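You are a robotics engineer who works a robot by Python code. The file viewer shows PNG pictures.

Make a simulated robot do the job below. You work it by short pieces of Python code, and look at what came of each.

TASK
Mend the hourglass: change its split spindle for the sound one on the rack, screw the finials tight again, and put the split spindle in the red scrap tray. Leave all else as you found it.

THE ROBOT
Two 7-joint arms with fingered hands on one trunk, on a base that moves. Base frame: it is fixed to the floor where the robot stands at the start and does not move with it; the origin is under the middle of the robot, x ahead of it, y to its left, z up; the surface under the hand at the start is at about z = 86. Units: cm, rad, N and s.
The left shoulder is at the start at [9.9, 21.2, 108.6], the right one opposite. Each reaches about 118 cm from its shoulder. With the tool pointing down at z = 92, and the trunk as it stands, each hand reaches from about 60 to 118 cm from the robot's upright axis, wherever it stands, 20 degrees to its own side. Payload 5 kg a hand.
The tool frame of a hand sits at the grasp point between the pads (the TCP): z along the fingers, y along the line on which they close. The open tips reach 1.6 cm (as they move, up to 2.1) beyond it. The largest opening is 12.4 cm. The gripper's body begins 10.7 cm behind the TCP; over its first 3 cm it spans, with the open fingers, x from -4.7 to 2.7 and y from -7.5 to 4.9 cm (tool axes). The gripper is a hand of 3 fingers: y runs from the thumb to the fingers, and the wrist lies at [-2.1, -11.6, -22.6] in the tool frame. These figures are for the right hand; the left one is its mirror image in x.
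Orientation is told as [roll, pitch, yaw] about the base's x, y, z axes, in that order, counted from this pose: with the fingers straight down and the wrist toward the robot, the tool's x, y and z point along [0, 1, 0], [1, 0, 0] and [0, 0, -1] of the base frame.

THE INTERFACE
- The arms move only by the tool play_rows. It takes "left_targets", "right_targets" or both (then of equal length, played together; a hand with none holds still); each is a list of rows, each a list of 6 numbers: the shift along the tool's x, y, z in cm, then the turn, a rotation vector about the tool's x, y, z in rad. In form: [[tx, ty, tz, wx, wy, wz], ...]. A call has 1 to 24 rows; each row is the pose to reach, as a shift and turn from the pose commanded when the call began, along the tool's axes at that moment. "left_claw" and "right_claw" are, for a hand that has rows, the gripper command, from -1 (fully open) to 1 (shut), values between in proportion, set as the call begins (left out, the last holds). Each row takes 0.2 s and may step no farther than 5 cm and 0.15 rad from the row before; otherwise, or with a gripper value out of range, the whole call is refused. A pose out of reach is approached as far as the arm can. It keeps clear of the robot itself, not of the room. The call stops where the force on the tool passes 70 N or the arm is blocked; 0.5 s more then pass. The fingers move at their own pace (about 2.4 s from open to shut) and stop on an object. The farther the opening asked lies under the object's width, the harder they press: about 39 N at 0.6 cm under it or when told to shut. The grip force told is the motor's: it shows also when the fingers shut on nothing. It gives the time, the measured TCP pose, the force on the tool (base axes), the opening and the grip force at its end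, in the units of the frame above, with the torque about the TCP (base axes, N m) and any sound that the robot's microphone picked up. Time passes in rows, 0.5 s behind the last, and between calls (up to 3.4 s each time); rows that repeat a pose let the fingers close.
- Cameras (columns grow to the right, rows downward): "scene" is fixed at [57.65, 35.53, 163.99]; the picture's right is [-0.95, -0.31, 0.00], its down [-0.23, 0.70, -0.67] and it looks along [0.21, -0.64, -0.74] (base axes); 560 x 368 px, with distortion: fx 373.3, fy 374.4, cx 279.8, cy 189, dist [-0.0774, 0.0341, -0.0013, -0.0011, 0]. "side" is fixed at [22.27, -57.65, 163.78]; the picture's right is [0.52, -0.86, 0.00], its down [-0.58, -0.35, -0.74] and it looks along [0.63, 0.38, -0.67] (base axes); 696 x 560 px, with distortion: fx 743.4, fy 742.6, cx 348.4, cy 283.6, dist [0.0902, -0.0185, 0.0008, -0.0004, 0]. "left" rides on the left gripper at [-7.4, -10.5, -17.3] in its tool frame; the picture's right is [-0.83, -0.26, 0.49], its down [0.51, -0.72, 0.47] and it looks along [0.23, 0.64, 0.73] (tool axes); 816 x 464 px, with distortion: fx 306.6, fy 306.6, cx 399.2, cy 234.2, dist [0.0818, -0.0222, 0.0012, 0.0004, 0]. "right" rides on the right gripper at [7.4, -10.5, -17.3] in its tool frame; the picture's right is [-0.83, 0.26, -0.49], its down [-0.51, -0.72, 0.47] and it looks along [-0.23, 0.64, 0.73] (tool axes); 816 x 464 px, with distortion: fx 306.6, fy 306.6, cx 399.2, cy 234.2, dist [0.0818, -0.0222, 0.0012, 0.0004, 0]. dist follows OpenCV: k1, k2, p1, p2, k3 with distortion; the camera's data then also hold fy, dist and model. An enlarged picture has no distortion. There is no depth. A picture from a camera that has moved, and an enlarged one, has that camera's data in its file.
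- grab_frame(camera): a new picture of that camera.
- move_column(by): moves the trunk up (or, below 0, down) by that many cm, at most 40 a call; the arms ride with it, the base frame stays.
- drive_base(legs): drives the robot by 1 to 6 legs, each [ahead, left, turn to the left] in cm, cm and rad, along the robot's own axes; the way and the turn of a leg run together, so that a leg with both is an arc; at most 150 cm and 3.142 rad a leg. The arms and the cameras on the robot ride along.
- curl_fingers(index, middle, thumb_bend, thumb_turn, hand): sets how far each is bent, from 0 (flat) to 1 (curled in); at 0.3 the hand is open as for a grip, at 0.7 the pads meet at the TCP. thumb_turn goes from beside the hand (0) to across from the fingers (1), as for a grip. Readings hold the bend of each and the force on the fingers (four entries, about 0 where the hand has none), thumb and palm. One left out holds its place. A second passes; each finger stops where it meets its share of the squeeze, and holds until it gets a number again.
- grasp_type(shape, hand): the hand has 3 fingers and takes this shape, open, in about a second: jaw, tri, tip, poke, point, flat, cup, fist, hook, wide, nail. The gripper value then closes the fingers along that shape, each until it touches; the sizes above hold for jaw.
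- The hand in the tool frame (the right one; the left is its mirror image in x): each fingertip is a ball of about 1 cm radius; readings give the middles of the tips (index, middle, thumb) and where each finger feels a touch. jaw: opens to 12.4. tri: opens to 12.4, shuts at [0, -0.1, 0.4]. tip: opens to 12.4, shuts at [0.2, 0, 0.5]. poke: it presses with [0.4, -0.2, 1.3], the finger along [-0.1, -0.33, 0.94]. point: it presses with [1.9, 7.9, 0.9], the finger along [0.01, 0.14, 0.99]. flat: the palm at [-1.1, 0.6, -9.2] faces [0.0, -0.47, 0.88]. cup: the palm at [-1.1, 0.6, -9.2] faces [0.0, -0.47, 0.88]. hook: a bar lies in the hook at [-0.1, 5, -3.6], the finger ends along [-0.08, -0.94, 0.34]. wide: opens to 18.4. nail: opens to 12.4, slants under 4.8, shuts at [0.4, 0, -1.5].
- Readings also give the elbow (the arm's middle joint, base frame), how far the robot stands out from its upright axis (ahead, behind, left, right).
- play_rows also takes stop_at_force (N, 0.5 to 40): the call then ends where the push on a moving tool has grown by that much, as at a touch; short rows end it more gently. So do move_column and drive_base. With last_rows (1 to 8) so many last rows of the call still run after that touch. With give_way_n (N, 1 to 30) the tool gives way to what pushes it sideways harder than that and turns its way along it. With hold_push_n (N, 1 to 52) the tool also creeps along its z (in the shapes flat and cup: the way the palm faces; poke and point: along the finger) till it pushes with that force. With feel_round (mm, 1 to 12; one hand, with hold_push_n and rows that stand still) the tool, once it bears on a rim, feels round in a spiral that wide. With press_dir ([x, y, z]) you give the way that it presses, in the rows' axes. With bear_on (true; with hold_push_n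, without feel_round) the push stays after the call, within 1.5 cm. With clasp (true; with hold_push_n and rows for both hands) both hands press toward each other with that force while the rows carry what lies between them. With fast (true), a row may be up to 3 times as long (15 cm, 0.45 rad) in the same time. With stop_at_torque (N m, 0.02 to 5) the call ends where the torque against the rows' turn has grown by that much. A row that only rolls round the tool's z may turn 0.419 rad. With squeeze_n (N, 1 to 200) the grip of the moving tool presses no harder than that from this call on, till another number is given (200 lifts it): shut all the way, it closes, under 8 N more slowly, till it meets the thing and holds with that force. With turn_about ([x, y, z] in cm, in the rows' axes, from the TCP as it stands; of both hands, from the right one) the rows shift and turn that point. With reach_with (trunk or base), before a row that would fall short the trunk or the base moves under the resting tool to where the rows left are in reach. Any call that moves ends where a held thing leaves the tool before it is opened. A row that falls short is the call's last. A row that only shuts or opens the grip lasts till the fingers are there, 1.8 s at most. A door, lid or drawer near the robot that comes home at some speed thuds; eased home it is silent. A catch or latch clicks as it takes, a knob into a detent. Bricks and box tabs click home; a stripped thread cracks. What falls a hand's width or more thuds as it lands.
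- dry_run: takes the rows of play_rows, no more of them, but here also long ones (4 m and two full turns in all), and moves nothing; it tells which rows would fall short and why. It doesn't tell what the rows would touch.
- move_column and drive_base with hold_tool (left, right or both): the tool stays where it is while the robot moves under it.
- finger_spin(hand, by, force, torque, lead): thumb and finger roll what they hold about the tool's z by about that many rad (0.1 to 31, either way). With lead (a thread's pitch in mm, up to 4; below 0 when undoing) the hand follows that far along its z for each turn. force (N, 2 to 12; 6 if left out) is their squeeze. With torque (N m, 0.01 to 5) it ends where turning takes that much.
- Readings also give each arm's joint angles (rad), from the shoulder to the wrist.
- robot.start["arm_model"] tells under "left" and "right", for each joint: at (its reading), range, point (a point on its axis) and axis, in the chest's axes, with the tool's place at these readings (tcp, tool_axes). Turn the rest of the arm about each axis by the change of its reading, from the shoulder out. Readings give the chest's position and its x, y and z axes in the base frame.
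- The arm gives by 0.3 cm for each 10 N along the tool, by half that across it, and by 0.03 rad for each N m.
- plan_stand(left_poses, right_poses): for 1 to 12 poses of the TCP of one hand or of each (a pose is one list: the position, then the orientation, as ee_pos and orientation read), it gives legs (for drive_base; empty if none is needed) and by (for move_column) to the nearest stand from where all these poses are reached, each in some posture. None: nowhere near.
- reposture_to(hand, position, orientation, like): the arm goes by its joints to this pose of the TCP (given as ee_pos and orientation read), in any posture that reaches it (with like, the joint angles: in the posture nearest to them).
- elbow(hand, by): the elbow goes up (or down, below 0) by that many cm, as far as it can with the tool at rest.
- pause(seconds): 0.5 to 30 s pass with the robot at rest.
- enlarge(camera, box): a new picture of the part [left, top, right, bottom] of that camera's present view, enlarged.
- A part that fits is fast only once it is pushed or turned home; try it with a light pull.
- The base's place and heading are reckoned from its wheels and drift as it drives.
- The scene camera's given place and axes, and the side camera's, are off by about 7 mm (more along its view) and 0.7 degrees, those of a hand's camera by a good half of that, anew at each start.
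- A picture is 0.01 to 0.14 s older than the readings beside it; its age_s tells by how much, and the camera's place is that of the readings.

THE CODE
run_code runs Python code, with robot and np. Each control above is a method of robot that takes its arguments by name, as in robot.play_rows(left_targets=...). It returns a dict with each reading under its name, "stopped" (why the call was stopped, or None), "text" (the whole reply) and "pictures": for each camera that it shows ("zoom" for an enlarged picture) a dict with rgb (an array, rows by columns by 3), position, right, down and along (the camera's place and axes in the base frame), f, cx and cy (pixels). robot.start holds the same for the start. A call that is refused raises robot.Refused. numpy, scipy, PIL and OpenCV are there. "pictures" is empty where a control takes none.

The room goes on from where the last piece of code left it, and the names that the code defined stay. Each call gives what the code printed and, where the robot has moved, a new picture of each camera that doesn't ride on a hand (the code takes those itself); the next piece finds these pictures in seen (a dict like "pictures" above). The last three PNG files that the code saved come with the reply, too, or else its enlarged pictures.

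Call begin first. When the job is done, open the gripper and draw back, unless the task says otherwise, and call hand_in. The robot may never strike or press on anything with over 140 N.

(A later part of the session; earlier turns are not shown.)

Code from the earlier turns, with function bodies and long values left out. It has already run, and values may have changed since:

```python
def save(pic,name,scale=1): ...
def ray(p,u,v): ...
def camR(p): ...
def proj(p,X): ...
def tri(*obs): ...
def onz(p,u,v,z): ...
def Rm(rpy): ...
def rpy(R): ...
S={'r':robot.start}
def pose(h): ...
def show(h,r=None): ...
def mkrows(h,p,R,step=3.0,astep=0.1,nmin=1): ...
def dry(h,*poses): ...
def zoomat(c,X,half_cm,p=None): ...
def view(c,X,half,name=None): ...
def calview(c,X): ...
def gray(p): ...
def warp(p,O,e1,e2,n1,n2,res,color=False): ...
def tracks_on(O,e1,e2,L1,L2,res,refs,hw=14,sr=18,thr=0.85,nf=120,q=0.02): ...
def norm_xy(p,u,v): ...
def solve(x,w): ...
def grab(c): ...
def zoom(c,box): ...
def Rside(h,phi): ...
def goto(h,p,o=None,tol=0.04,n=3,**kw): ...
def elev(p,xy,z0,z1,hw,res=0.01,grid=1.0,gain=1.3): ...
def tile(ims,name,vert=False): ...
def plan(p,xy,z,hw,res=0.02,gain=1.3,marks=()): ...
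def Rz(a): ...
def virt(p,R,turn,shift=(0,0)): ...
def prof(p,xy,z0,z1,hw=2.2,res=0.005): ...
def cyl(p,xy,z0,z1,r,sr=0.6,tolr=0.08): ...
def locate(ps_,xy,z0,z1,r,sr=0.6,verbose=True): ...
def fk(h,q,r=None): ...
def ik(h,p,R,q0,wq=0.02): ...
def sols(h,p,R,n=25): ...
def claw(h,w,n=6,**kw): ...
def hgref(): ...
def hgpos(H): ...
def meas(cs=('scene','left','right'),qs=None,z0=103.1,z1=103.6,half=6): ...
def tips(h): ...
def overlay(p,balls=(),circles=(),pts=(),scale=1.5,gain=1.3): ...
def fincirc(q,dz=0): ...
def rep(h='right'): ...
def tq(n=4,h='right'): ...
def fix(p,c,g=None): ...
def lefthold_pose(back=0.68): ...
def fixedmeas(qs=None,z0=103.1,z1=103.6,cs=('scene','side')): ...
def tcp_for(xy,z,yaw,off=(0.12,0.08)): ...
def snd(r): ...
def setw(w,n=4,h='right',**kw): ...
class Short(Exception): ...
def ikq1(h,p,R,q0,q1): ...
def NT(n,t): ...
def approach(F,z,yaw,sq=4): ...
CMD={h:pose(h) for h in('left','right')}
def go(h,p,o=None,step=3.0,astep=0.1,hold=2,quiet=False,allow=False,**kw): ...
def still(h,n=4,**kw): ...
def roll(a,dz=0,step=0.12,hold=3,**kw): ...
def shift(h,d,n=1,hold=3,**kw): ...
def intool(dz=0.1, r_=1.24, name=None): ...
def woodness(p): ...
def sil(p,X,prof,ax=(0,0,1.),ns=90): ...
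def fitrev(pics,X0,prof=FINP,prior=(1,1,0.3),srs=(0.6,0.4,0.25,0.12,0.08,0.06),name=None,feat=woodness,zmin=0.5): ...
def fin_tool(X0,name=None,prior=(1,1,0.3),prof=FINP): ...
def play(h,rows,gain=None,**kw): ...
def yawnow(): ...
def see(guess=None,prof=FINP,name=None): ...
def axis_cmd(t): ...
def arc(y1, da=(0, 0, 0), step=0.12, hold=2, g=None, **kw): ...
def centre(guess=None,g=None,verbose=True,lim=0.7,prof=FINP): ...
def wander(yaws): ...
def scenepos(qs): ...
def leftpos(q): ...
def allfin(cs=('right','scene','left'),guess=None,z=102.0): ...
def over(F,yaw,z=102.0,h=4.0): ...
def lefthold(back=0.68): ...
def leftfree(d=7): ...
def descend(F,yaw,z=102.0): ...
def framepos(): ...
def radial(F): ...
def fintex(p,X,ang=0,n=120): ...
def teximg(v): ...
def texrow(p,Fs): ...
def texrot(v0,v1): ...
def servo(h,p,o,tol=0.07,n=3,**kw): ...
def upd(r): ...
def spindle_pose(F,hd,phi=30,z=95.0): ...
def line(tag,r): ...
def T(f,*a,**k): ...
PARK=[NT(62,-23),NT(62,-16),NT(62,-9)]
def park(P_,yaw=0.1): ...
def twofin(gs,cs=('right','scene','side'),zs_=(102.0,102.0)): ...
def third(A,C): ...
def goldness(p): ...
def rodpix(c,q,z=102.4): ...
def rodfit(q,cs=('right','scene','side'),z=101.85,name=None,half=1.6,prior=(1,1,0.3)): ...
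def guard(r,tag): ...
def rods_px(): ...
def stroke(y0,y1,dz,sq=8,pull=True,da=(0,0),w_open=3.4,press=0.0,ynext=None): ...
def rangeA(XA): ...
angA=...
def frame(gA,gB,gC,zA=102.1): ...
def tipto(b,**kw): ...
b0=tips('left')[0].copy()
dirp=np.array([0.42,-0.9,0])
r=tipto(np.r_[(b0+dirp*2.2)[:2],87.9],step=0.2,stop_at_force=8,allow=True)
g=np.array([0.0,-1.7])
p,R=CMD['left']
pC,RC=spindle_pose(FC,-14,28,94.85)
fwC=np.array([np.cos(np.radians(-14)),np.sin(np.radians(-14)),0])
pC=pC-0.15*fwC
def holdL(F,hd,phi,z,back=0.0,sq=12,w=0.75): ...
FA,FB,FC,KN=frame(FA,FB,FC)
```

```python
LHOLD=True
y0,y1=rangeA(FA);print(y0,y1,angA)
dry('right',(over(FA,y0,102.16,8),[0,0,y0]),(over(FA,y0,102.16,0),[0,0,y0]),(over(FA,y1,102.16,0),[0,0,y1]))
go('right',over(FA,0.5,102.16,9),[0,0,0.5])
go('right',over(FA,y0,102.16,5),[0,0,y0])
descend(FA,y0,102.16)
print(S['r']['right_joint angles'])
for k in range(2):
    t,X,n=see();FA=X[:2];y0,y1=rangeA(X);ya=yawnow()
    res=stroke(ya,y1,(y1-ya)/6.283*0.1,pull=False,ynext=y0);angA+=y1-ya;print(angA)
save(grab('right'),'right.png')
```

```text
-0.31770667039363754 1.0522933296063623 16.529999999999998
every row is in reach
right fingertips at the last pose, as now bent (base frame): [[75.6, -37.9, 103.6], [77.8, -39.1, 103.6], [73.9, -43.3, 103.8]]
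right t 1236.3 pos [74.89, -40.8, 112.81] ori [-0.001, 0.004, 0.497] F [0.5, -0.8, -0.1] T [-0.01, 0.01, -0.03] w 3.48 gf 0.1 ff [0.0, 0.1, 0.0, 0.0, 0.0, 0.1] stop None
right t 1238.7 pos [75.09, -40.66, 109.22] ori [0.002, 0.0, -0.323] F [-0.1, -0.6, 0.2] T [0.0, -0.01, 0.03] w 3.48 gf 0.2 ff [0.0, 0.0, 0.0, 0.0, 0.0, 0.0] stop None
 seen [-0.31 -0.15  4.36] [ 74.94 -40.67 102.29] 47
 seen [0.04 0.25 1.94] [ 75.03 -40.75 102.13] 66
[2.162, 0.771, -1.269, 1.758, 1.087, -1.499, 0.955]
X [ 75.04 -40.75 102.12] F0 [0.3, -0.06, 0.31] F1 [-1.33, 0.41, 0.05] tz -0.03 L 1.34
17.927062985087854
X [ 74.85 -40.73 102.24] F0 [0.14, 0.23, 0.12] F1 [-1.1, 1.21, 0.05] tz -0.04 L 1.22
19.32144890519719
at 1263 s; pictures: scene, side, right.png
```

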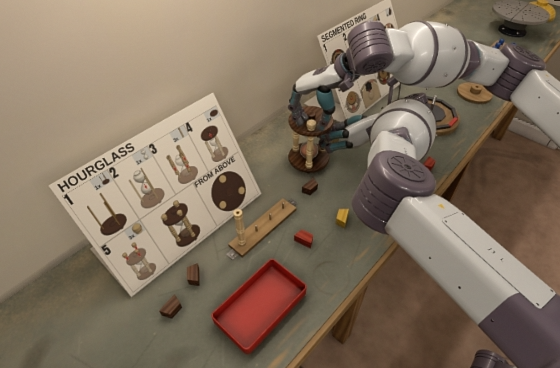

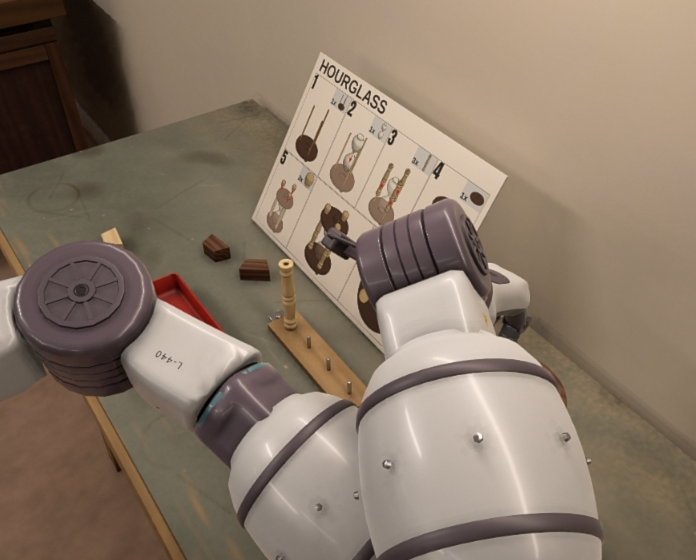

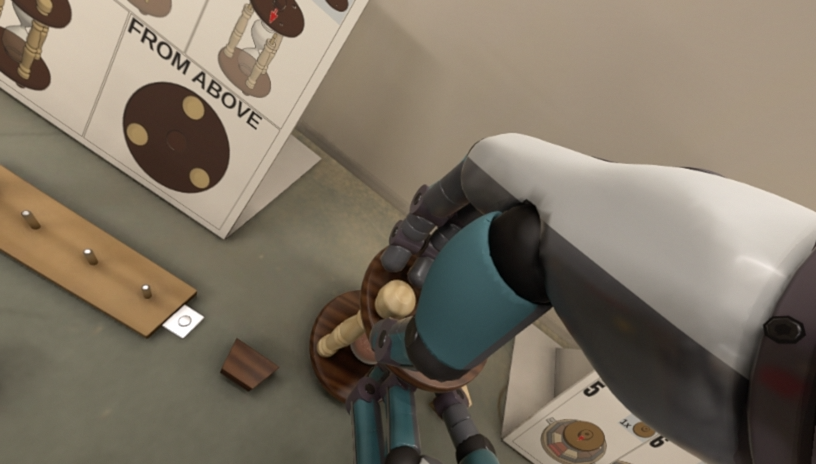

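```python
for k in range(3):
    t,X,n=see();FA=X[:2];y0,y1=rangeA(X);ya=yawnow()
    res=stroke(ya,y1,(y1-ya)/6.283*0.1,pull=True,ynext=y0);angA+=y1-ya;print(angA)
    if res=='free':break
show('left')
save(grab('right'),'right.png');save(grab('left'),'left.png')
```

```text
X [ 74.67 -40.62 102.22] F0 [0.64, -0.04, 0.34] F1 [-0.68, 1.29, 0.58] tz 0.00 L 1.17 pull -1.7
20.717054161020805
X [ 74.52 -40.65 102.16] F0 [-0.48, -0.1, -0.03] F1 [-0.89, 0.64, 0.08] tz 0.00 L 1.21 pull -0.0 pull -2.6
22.105251601046646
X [ 74.3  -40.72 102.24] F0 [0.43, 0.16, 0.32] F1 [-0.01, 0.93, 1.1] tz -0.05 L 1.28 pull -1.3
23.499699301662933
left t 1299.1 pos [72.31, -48.2, 94.77] ori [-1.081, 0.001, 1.327] F [0.5, -0.5, 1.0] T [0.06, 0.05, 0.01] w 1.2 gf 11.8 ff [6.2, 6.0, 0.1, 0.1, 11.2, 0.0] stop None
at 1299 s; pictures: scene, side, right.png, left.png
```

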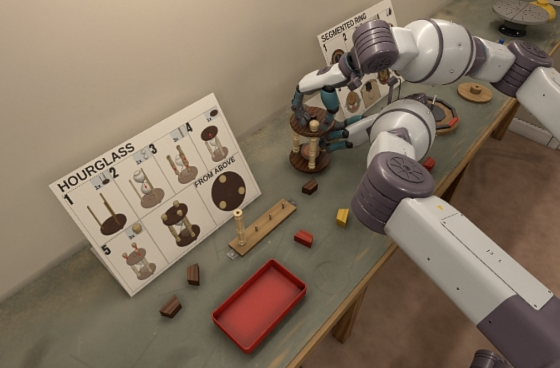

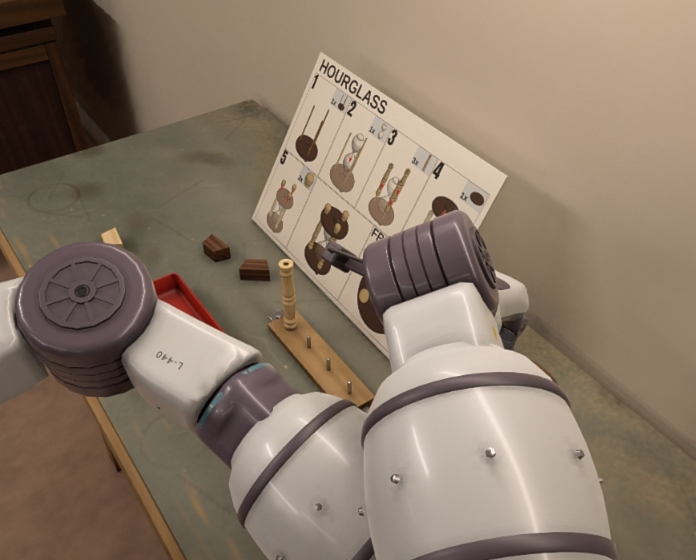

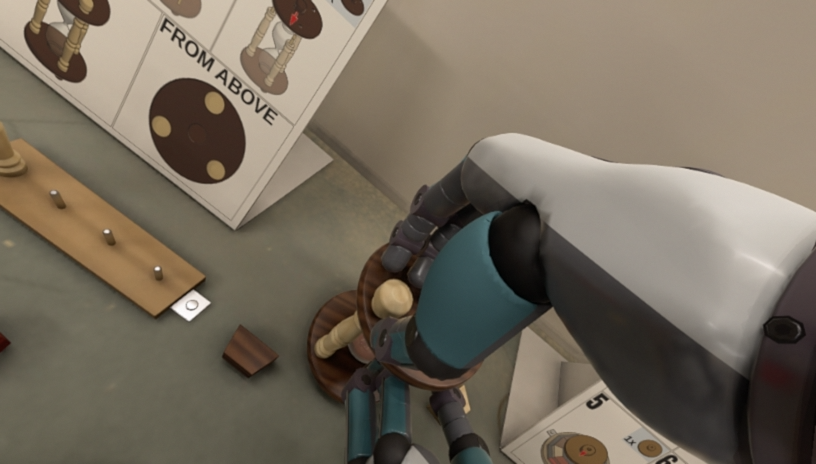

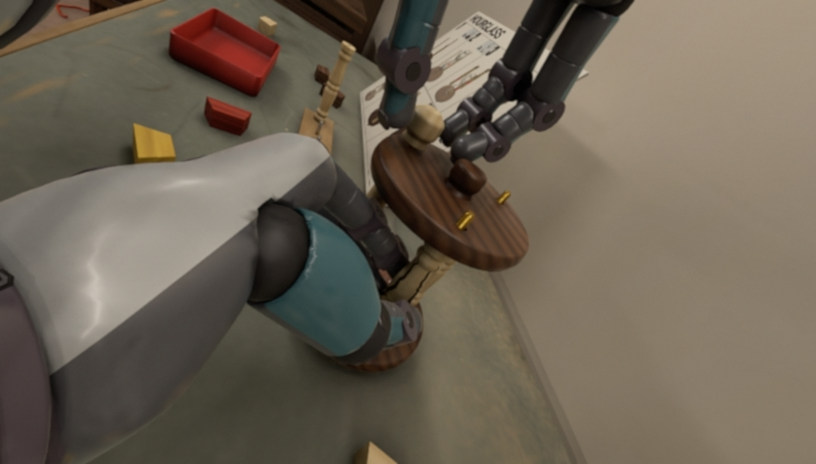

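```python
for k in range(4):
    t,X,n=see();FA=X[:2];y0,y1=rangeA(X);ya=yawnow()
    res=stroke(ya,y1,(y1-ya)/6.283*0.1,pull=True,ynext=y0,da=(0.25,-0.05));angA+=y1-ya;print(angA)
    if res=='free':break
show('left');show('right')
save(grab('right'),'right.png');save(zoomat('left',np.r_[FA,103],4),'left.png')
```

```text
X [ 73.85 -40.66 102.33] F0 [-0.2, -0.06, 0.24] F1 [-0.66, 1.17, 2.06] tz 0.01 L 1.37 pull -0.6 pull -1.9
24.92926513006238
X [ 73.93 -40.51 102.37] F0 [-0.32, 0.23, -0.05] F1 [-1.26, 2.06, 1.91] tz -0.04 L 1.29 pull 0.1 pull -2.4
26.29199799445651
X [ 74.07 -40.63 102.34] F0 [-0.02, 0.5, 0.0] F1 [0.08, 2.31, 0.37] tz 0.00 L 1.45 pull -0.4 pull -1.0 pull -0.7 pull 0.7 FREE?
27.64160308613293
left t 1335.0 pos [72.35, -48.15, 94.75] ori [-1.081, 0.0, 1.327] F [0.2, -0.7, 0.2] T [0.06, 0.06, 0.0] w 1.58 gf 11.8 ff [5.7, 5.8, 0.0, 0.0, 11.4, 0.1] stop None
right t 1335.0 pos [74.35, -40.96, 104.74] ori [-0.001, -0.004, 1.202] F [0.4, 0.4, -0.7] T [-0.04, 0.03, -0.02] w 1.5 gf 5.5 ff [4.7, 2.3, 0.0, 0.0, 4.9, 0.1] stop None
at 1335 s; pictures: scene, side, right.png, left.png
```

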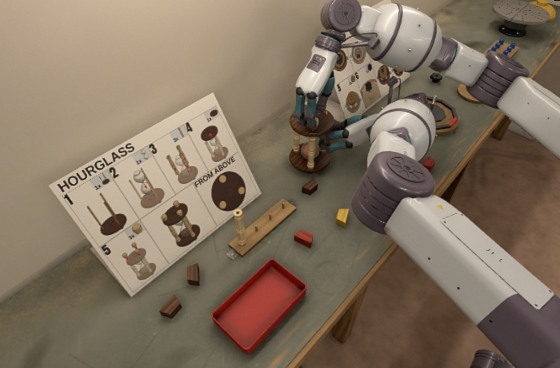

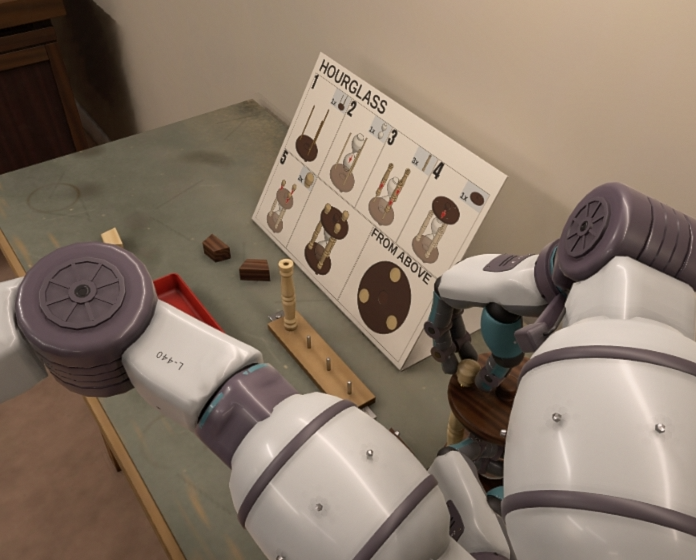

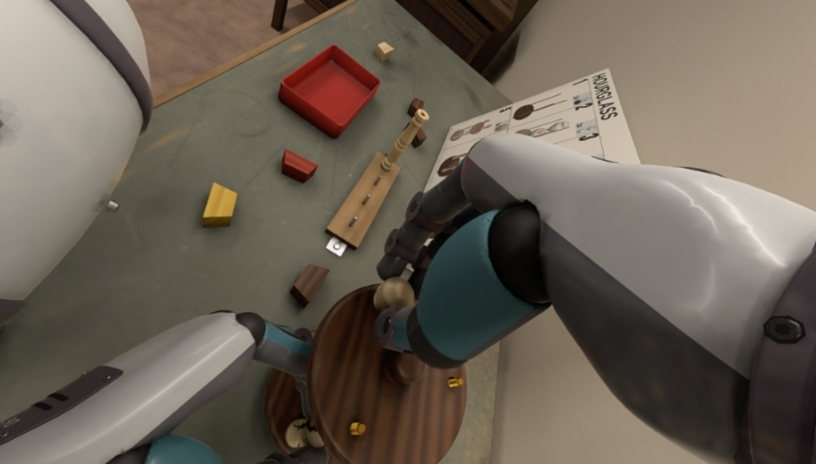

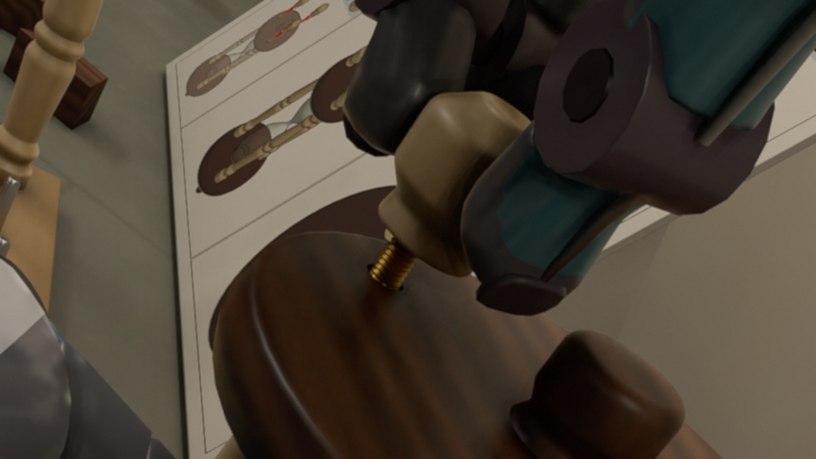

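```python
r=shift('right',[0,0,1.0],n=4,hold=3);line('up',r)
r=shift('right',[0,0,6],n=4,hold=2);line('up',r)
LHOLD=False
r=setw(1.3,4,'left');r=setw(3.1,6,'left');show('left')
p,R=CMD['left'];go('left',p-6*fwC,R,step=1.0,stop_at_force=4)
print(S['r']['left_joint angles'],S['r']['left_elbow'])
LP1=(np.array([62,-30,104.]),Rside(-20,30));LP2=(np.array([66,5,108.]),Rside(-10,30));LP3=(np.array([60,25,110.]),Rside(0,30))
dry('left',LP1,LP2,LP3)
print(see())
```

```text
up e [ 0.1   0.02 -0.02] z 105.74 yaw 1.202 mF [0.2, 0.07, 0.03] Tz 0.0 w 1.64 ff [4.4, 2.2, 4.8] | L [-0.17, -0.79, -0.53] 1.34 
up e [ 0.02  0.07 -0.06] z 111.68 yaw 1.202 mF [-0.25, -0.22, 0.3] Tz 0.01 w 1.65 ff [4.4, 2.1, 4.7] | L [-0.63, -0.1, -0.03] 1.3 
left t 1341.3 pos [72.37, -48.22, 94.9] ori [-1.083, 0.002, 1.328] F [-1.0, -0.6, -0.5] T [-0.01, 0.01, 0.01] w 3.0 gf 0.2 ff [0.8, 0.0, 0.0, 0.0, 0.0, 0.0] stop None
left t 1344.3 pos [66.41, -46.65, 94.93] ori [-1.083, 0.0, 1.326] F [-0.1, -0.6, -0.1] T [0.0, 0.01, 0.04] w 2.98 gf 0.1 ff [0.0, 0.0, 0.0, 0.0, 0.1, 0.0] stop None
[2.354, -0.309, -1.967, 1.349, -2.133, 2.03, 0.41] [52.03, -12.21, 119.45]
left hand would fall short: row 3 (row 3: joint 1, 4, 6 at its end (1 is at the shoulder); short by 20.7 cm and 0.175 rad; the last pose is in reach with the trunk moved by -25.0 cm; with reach_with the robot looks for a place from which the rows are in reach)
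left fingertips at the last pose, as now bent (base frame): [[61.0, 27.4, 110.6], [59.8, 27.5, 108.5], [60.5, 22.2, 109.9]]
(array([ 0.24, -0.06,  1.87]), array([ 74.06, -40.79, 109.79]), 43)
at 1344 s; pictures: scene, side, 1774_zoom.png
```

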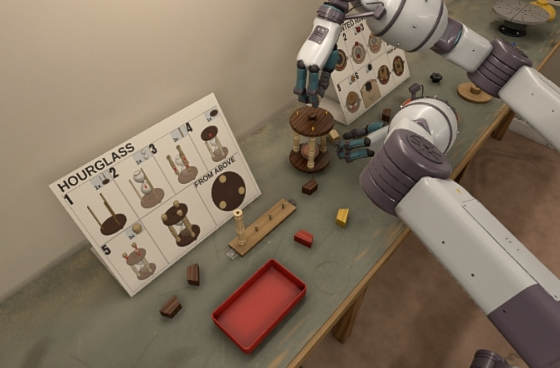

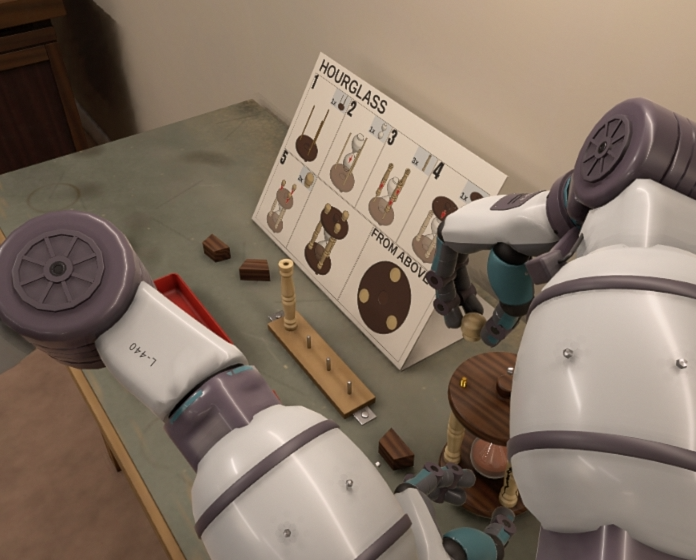

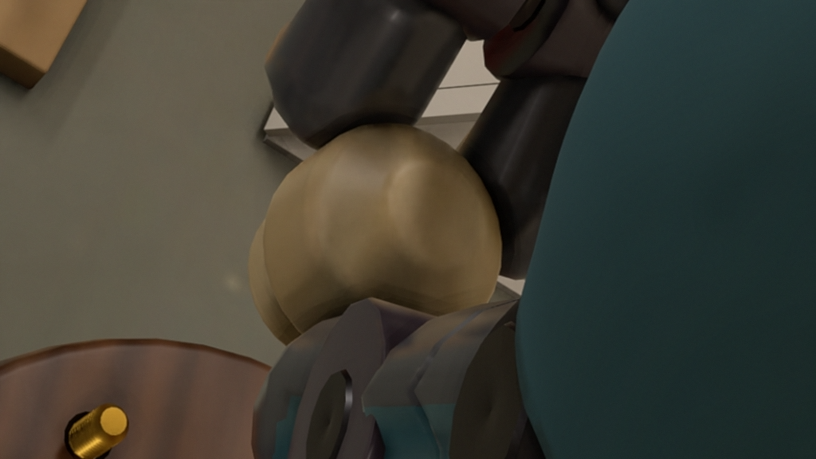

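```python
go('left',*LP1);go('left',*LP2)
print(S['r']['left_joint angles'],S['r']['left_elbow'])
dry('right',(np.r_[PARK[2],112],[0,0,0.1]),(np.r_[PARK[2],88],[0,0,0.1]))
go('right',np.r_[PARK[2],110],[0,0,0.1])
PKA=park(PARK[2])
show('right');save(grab('right'),'right.png')
```

```text
left t 1346.6 pos [61.89, -30.1, 104.07] ori [-1.047, 0.001, 1.218] F [-0.3, -0.5, 0.0] T [0.03, -0.01, -0.03] w 2.98 gf 0.2 ff [0.1, 0.1, 0.1, 0.0, 0.1, 0.0] stop None
left t 1349.8 pos [66.31, 4.81, 108.04] ori [-1.046, -0.001, 1.391] F [0.3, 0.4, -0.7] T [-0.01, 0.0, -0.01] w 2.98 gf 0.0 ff [0.1, 0.0, 0.0, 0.1, 0.0, 0.0] stop None
[2.923, 0.689, -2.217, 2.506, -2.04, 1.983, 0.524] [51.64, 35.57, 137.71]
every row is in reach
right fingertips at the last pose, as now bent (base frame): [[54.2, -32.6, 87.7], [54.2, -35.2, 87.7], [50.6, -34.3, 87.8]]
right t 1353.0 pos [52.63, -33.88, 110.07] ori [-0.001, 0.001, 0.104] F [0.0, -0.1, 0.6] T [-0.03, -0.02, 0.03] w 1.71 gf 5.5 ff [3.7, 1.5, 0.0, 0.0, 4.6, 0.0] stop None
right t 1354.4 pos [52.43, -33.93, 95.87] ori [0.0, 0.005, 0.095] F [0.1, 0.9, -1.0] T [0.02, 0.03, -0.01] w 1.69 gf 5.6 ff [3.9, 1.3, 0.0, 0.0, 4.5, 0.0] stop None
right t 1355.9 pos [52.67, -33.72, 88.93] ori [0.0, 0.003, 0.095] F [-0.2, -0.8, -0.8] T [0.02, 0.01, 0.01] w 1.69 gf 5.8 ff [3.9, 1.4, 0.1, 0.0, 4.6, 0.0] stop None
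set e [0.01 0.06 0.22] z 87.95 yaw 0.097 mF [-0.01, -0.74, 1.98] Tz 0.01 w 1.66 ff [5.7, 2.0, 6.6] | L [-0.2, 0.0, 0.0] 2.98 
open e [ 0.08 -0.01  0.16] z 87.89 yaw 0.097 mF [-0.02, 0.04, 0.56] Tz 0.01 w 3.33 ff [0.0, 0.0, 0.0] | L [-0.05, 0.17, 0.06] 2.98 
[0.16 0.09 1.73] [ 52.68 -33.73  86.16] 65
right t 1366.3 pos [52.41, -33.8, 93.88] ori [0.0, 0.003, 0.097] F [-1.0, 0.6, -0.5] T [0.03, 0.04, -0.03] w 3.33 gf 0.1 ff [0.0, 0.0, 0.0, 0.0, 0.0, 0.0] stop None
at 1366 s; pictures: scene, side, b.png, right.png
```

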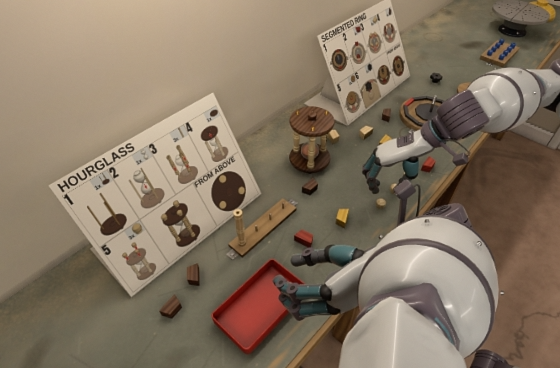

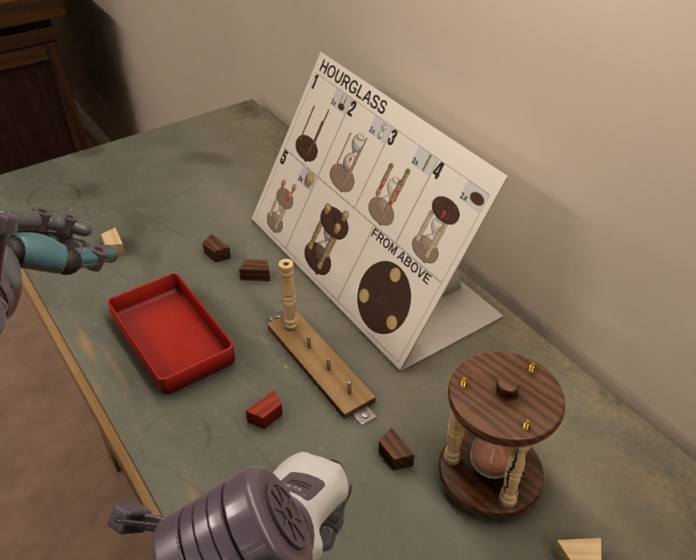

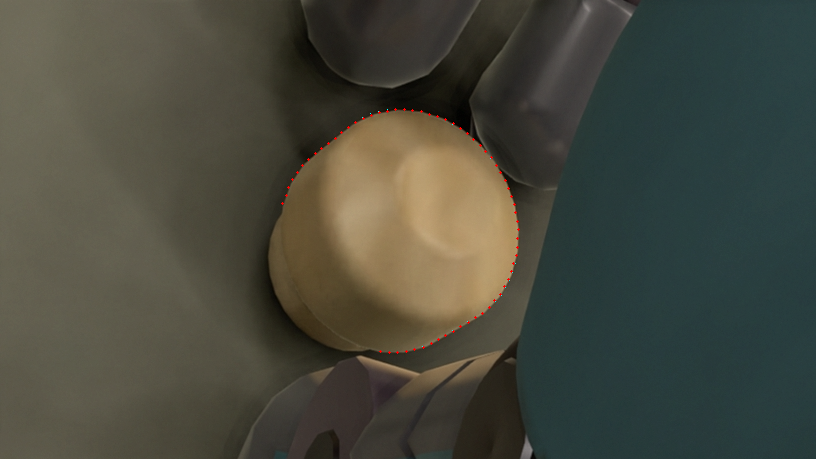

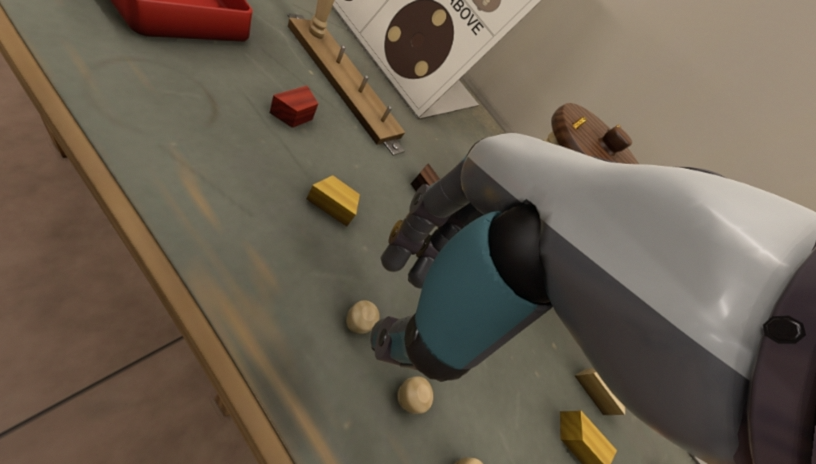

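```python
go('right',[58,-42,110],[0,0,0.4],quiet=True)
go('right',[68,-58,114],[0,0,0.7])
def rods(gA,gB,gC,cs=('right','scene','side'),z=101.85):
    o=[rodfit(g_,cs=cs,z=z) for g_ in (gA,gB,gC)];A,B,C=[q[0][:2] for q in o];K=(A+B+C)/3
    print([(q[0],q[1]) for q in o])
    print('frame',K,np.degrees(np.arctan2(*(A-C)[::-1])),[round(float(np.linalg.norm(a_-b_)),2) for a_,b_ in ((A,B),(B,C),(A,C))]);return A,B,C,K
FA=np.array([74.3,-40.6]);FA,FB,FC,KN=rods(FA,third(FA,FC),FC)
ims=[overlay(zoomat(c,np.r_[KN,102],7),circles=[(np.r_[KN,101.85+1.6],1.18),(np.r_[KN,101.6],6.2)],pts=[np.r_[q,102.85] for q in (FA,FB,FC)],scale=1) for c in ('right','side')]
tile(ims,'a.png')
tile([elev(zoomat(c,np.r_[KN,102.5],3),KN,100.5,104.5,2.5) for c in ('left','scene')],'b.png')
```

```text
right t 1370.6 pos [68.09, -57.94, 114.15] ori [-0.001, -0.004, 0.699] F [-0.2, 0.5, -0.1] T [0.03, 0.03, 0.01] w 3.33 gf 0.1 ff [0.0, 0.0, 0.1, 0.0, 0.1, 0.0] stop None
[(array([ 74.37, -40.64, 101.77]), 86), (array([ 80.17, -46.08, 101.77]), 119), (array([ 72.53, -48.38, 101.74]), 113)]
frame [ 75.69 -45.03] 76.66968914400557 [7.96, 7.98, 7.96]
Traceback (most recent call last):
  File "code105", line 10, in <module>
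    tile([elev(zoomat(c,np.r_[KN,102.5],3),KN,100.5,104.5,2.5) for c in ('left','scene')],'b.png')
               ~~~~~~^^^^^^^^^^^^^^^^^^^^^
  File "code4", line 44, in zoomat
    return zoom(c,b)
  File "code10", line 10, in zoom
    def zoom(c,box): return fix(robot.enlarge(camera=c,box=[int(round(b)) for b in box])['pictures']['zoom'],c)
                                ~~~~~~~~~~~~~^^^^^^^^^^^^^^^^^^^^^^^^^^^^^^^^^^^^^^^^^^^
Refused: -4026218 is not a number from 0 to 816
at 1371 s; pictures: scene, side, a.png
```

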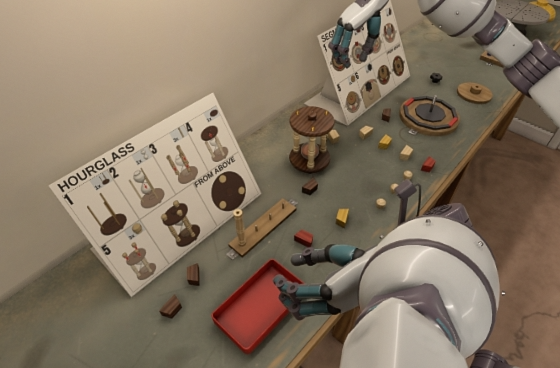

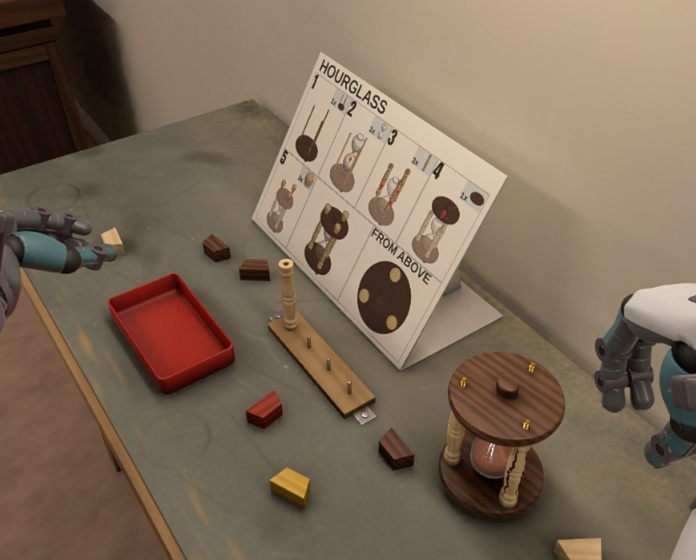

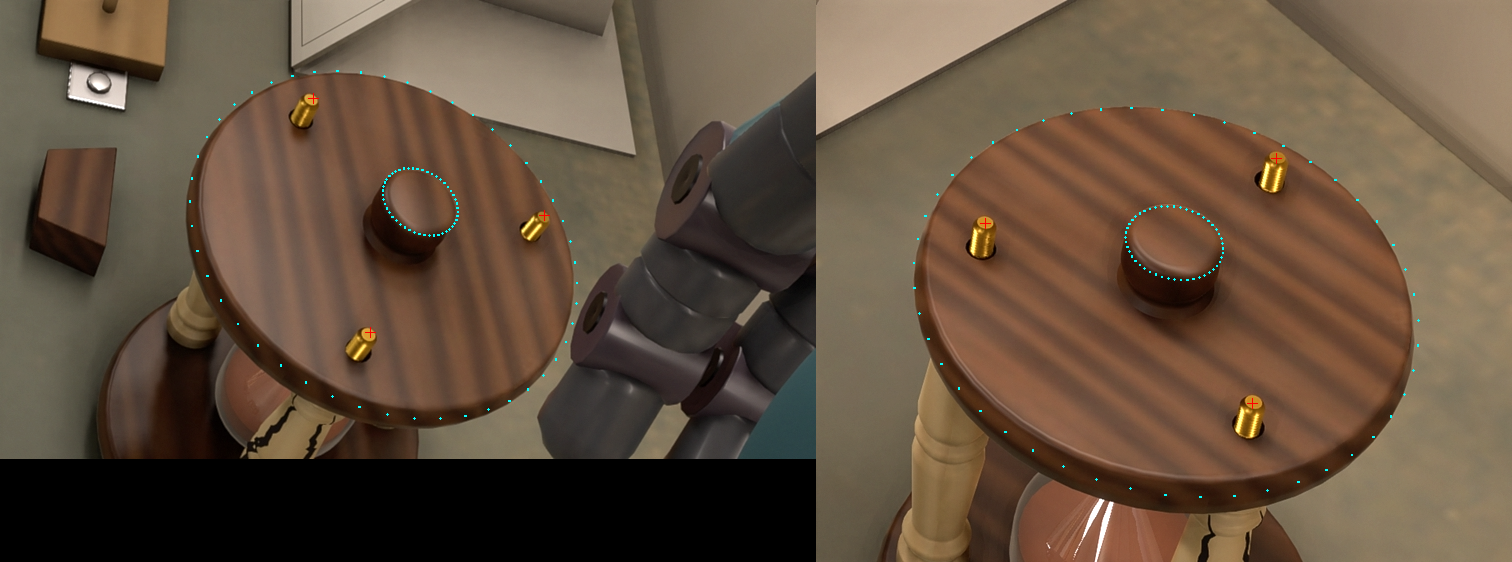

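```python
ZP=101.85
YK=0.35;RK=Rm([0,0,YK]);GK=np.array([0.03,0.17,1.72])
pk=np.r_[KN,ZP]-RK@GK
go('right',pk+[0,0,8],RK);servo('right',pk+[0,0,2.6],RK)
KNP=[(1.18,0.8),(1.18,1.6),(1.0,1.75)]
def knobview(name,X=None):
    p,R=pose('right');X=np.r_[KN,ZP] if X is None else X
    z=zoomat('right',X+[0,0,1],6)
    overlay(z,circles=[(X+[0,0,1.6],1.18),(X+[0,0,0.8],1.18),(X+[0,0,-0.2],6.2)],pts=[np.r_[q,ZP+1] for q in (FA,FB,FC)],scale=1.5).save(name)
knobview('a.png')
r=go('right',pk,RK,step=0.5,stop_at_force=2.5);servo('right',pk,RK)
knobview('b.png')
```

```text
right t 1372.4 pos [75.49, -45.11, 111.47] ori [0.003, -0.001, 0.351] F [0.3, 0.0, 0.0] T [-0.01, 0.01, 0.05] w 3.33 gf 0.0 ff [0.0, 0.1, 0.0, 0.1, 0.1, 0.1] stop None
right servo err [0.03 0.04 0.07] [0.002, -0.002, 0.352] [-0.06, -0.42, -0.52]
right t 1378.0 pos [75.46, -45.18, 103.46] ori [0.002, -0.002, 0.352] F [0.5, -0.6, 0.2] T [0.0, -0.02, 0.01] w 3.33 gf 0.0 ff [0.0, 0.0, 0.0, 0.0, 0.0, 0.0] stop None
right servo err [ 0.03 -0.04 -0.02] [0.002, -0.002, 0.352] [0.09, -0.08, -0.32]
at 1381 s; pictures: scene, side, a.png, b.png
```

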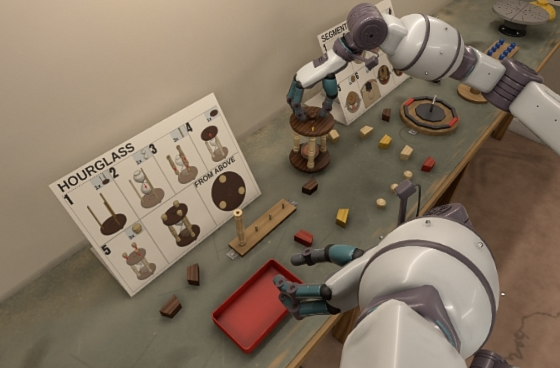

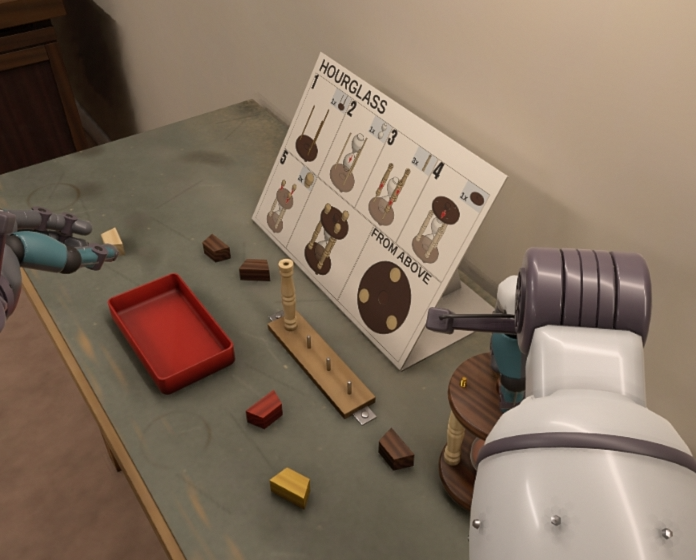

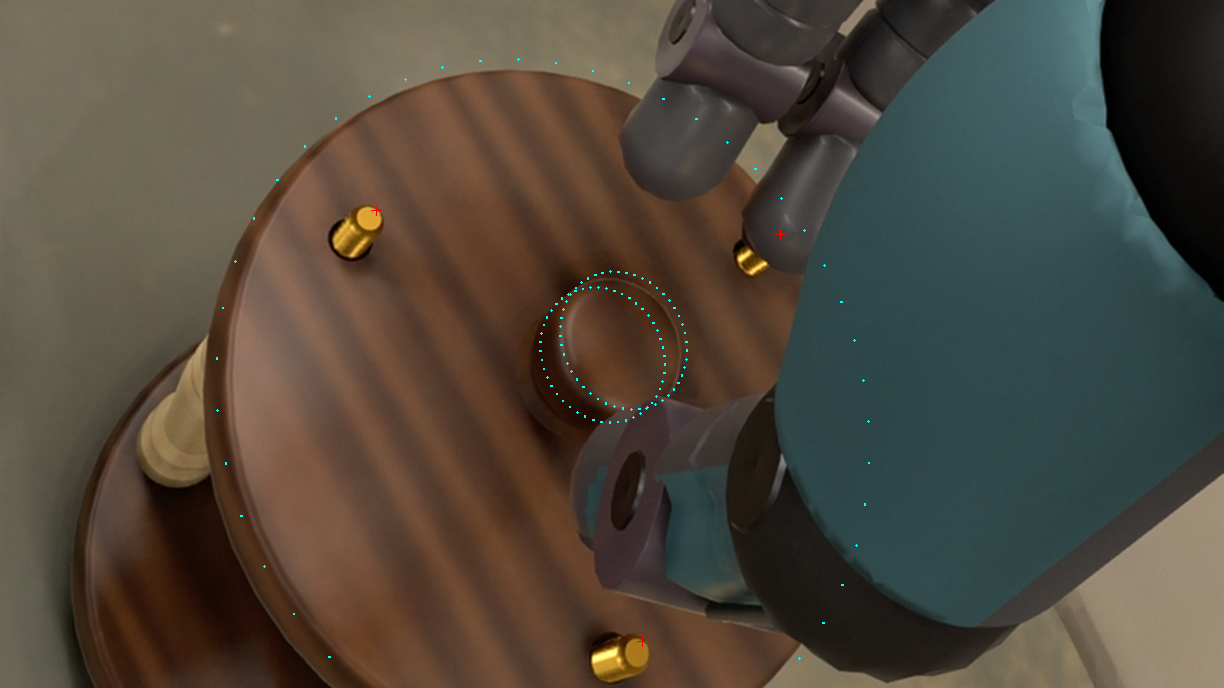

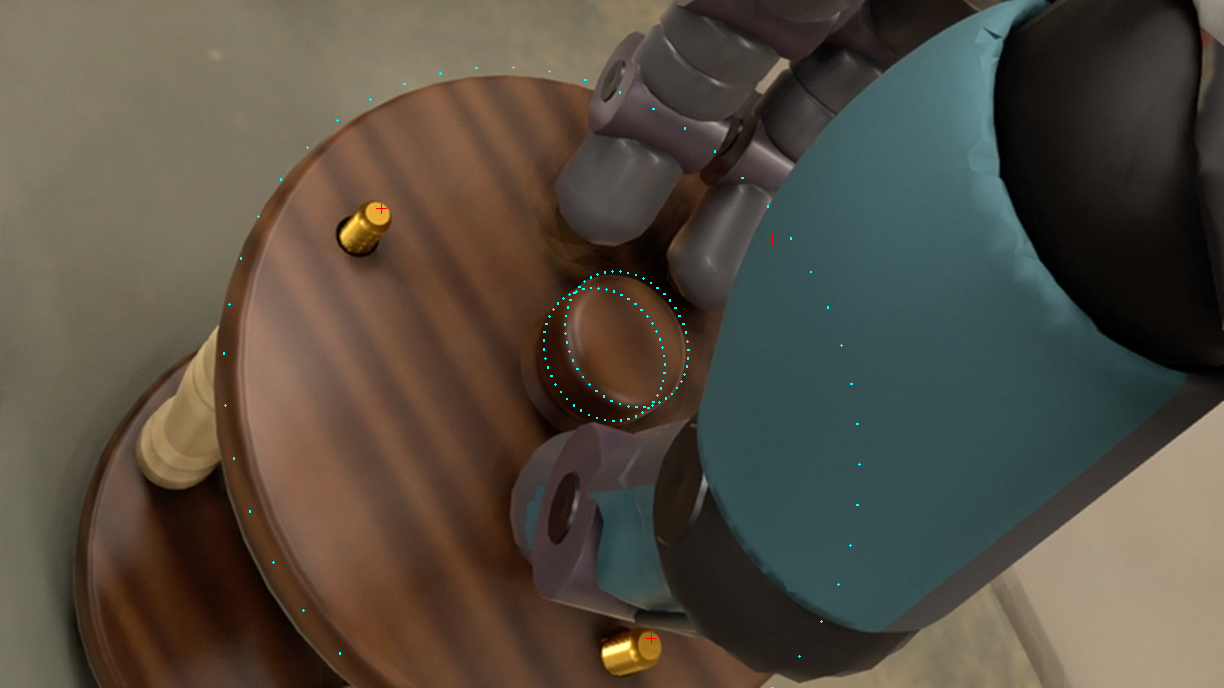

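```python
BOXK=[250,215,532,375]
REFK0=zoom('right',BOXK);POSEK0=pose('right')
r=setw(0.9,6,squeeze_n=8);line('grip',r)
REFK1=zoom('right',BOXK);POSEK1=pose('right')
for k in range(6):
    r=shift('right',[0,0,0.2],hold=3);line('up',r)
    if r['right_mean force'][2]<-3.2: break
tile([overlay(REFK1,scale=1),overlay(zoom('right',BOXK),scale=1)],'a.png')
save(zoomat('scene',np.r_[KN,98],10),'b.png',1.5)
```

```text
grip e [-0.16 -0.06  0.07] z 103.59 yaw 0.352 mF [-0.54, 0.07, -0.09] Tz -0.02 w 1.72 ff [2.5, 1.3, 4.2] | L [-0.15, 0.18, 0.11] 2.98 
up e [ 0.04 -0.17  0.03] z 103.75 yaw 0.352 mF [-1.31, 0.22, -0.8] Tz -0.01 w 1.71 ff [2.3, 1.2, 4.2] | L [-0.02, -0.43, -0.27] 2.98 
up e [-0.01  0.02  0.08] z 104.0 yaw 0.352 mF [-0.76, -0.39, -1.16] Tz -0.04 w 1.71 ff [2.3, 1.7, 4.0] | L [0.09, -0.06, -0.2] 2.98 
up e [ 0.06 -0.08 -0.04] z 104.08 yaw 0.352 mF [-0.24, -0.7, -1.14] Tz -0.01 w 1.71 ff [2.4, 1.6, 4.0] | L [0.03, 0.07, -0.15] 2.98 
up e [ 0.   -0.16  0.16] z 104.48 yaw 0.352 mF [-0.24, -0.78, -1.07] Tz -0.01 w 1.71 ff [2.8, 1.3, 3.8] | L [-0.02, -0.21, -0.2] 2.98 
up e [-0.01 -0.07 -0.  ] z 104.52 yaw 0.352 mF [-0.57, -0.29, -1.27] Tz 0.0 w 1.48 ff [4.3, 2.4, 6.7] | L [-0.02, -0.03, -0.3] 2.98 
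up e [ 0.09 -0.01 -0.05] z 104.67 yaw 0.352 mF [-0.24, -0.84, -0.89] Tz -0.02 w 1.41 ff [4.6, 2.2, 7.1] | L [-0.01, -0.16, 0.32] 2.98
at 1388 s; pictures: scene, side, a.png, b.png
```

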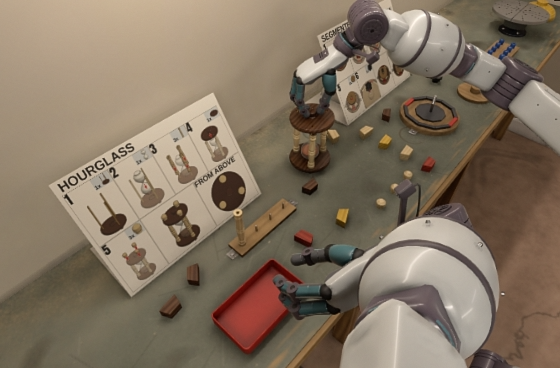

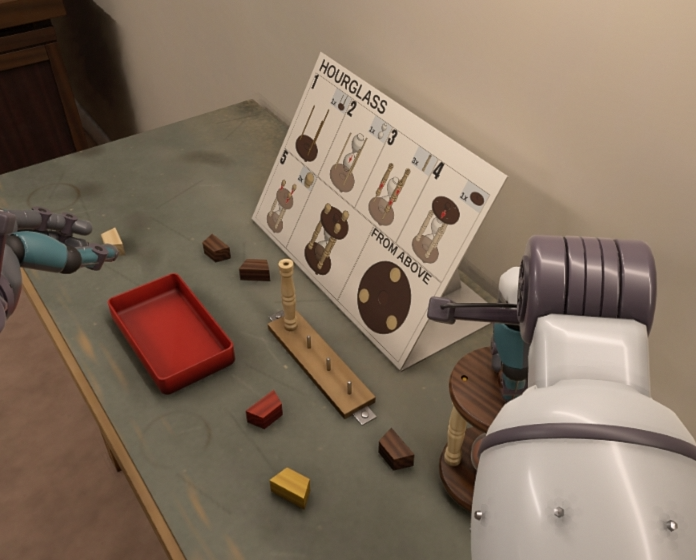

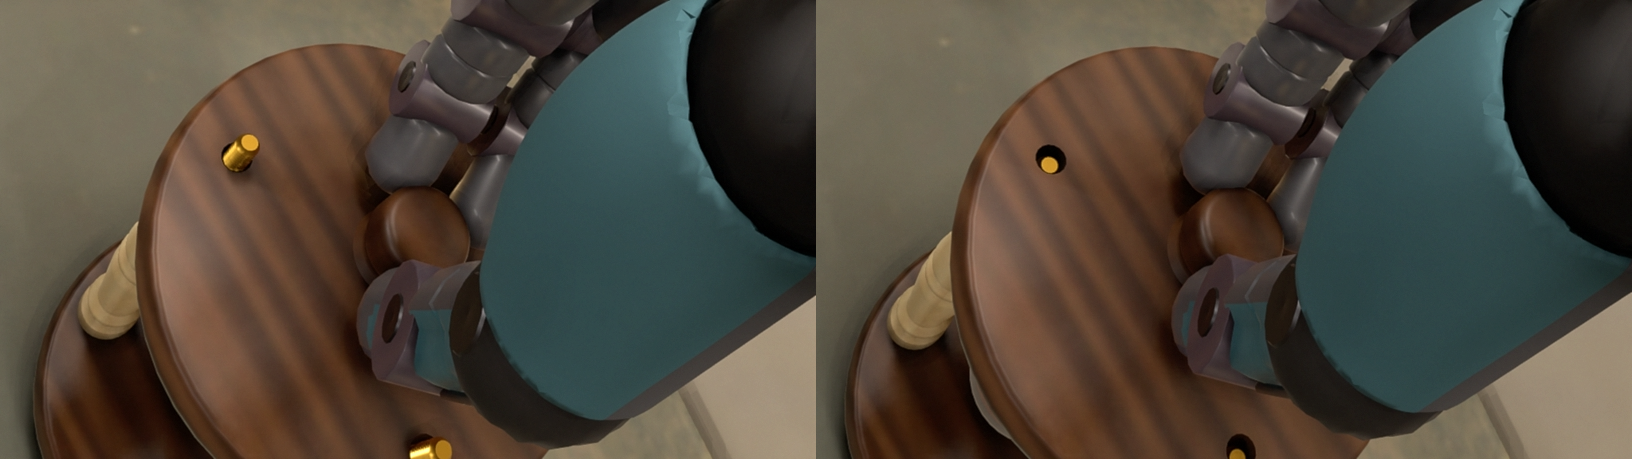

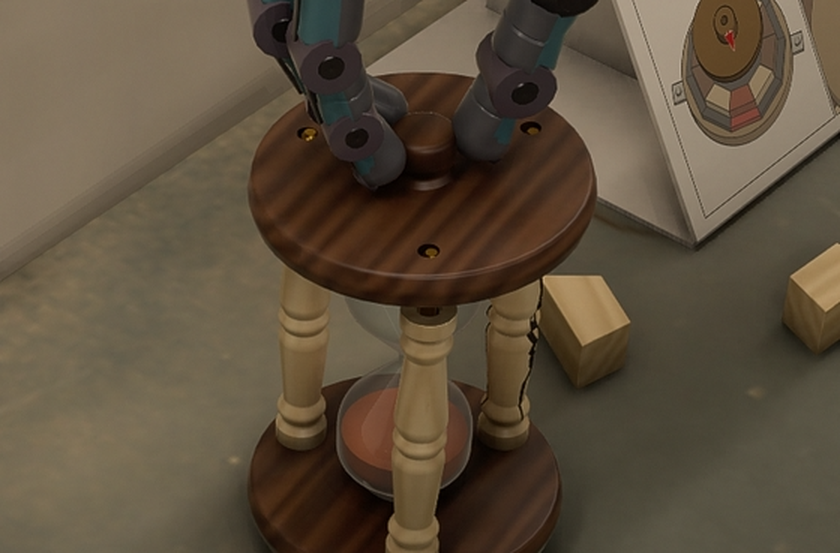

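```python
for k in range(6):
    r=shift('right',[0,0,0.35],n=2,hold=3);line('up',r)
    if r['right_mean force'][2]<-3.2: raise Short('stuck')
REFK2=zoom('right',BOXK);POSEK2=pose('right')
r=shift('right',[0,0,2.5],n=5,hold=3);line('up',r)
tile([overlay(REFK2,scale=1),overlay(zoom('right',BOXK),scale=1)],'a.png')
save(zoomat('scene',np.r_[KN,99],11),'b.png',1.5)
```

```text
up e [-0.06 -0.03 -0.12] z 104.95 yaw 0.352 mF [-0.4, -0.38, -1.1] Tz 0.01 w 1.41 ff [4.5, 2.2, 6.8] | L [-0.38, 0.37, -0.06] 2.98 
up e [-0.08 -0.04 -0.08] z 105.34 yaw 0.352 mF [-0.71, -0.08, -1.01] Tz 0.0 w 1.41 ff [4.7, 2.2, 7.0] | L [0.17, -0.11, 0.0] 2.98 
up e [-0.06 -0.13  0.07] z 105.84 yaw 0.352 mF [-0.17, -0.16, -0.72] Tz -0.01 w 1.28 ff [4.5, 2.5, 6.9] | L [0.08, -0.01, 0.18] 2.98 
up e [-0.06  0.01  0.1 ] z 106.22 yaw 0.352 mF [-0.09, -0.16, -0.83] Tz -0.03 w 1.27 ff [4.7, 3.0, 6.7] | L [-0.42, -0.24, 0.19] 2.98 
up e [ 0.04 -0.09  0.11] z 106.58 yaw 0.352 mF [0.03, 0.01, -0.91] Tz 0.0 w 1.25 ff [4.9, 2.8, 6.6] | L [-0.02, 0.13, 0.22] 2.98 
up e [-0.14  0.01 -0.15] z 106.67 yaw 0.352 mF [0.02, 0.26, -0.62] Tz -0.01 w 1.27 ff [5.1, 2.7, 6.9] | L [0.44, 0.08, -0.24] 2.98 
up e [-0.17 -0.23  0.05] z 109.37 yaw 0.351 mF [0.02, 0.18, -0.95] Tz 0.01 w 1.27 ff [5.2, 2.7, 6.8] | L [0.1, 0.15, -0.05] 2.98
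at 1397 s; pictures: scene, side, a.png, b.png
```

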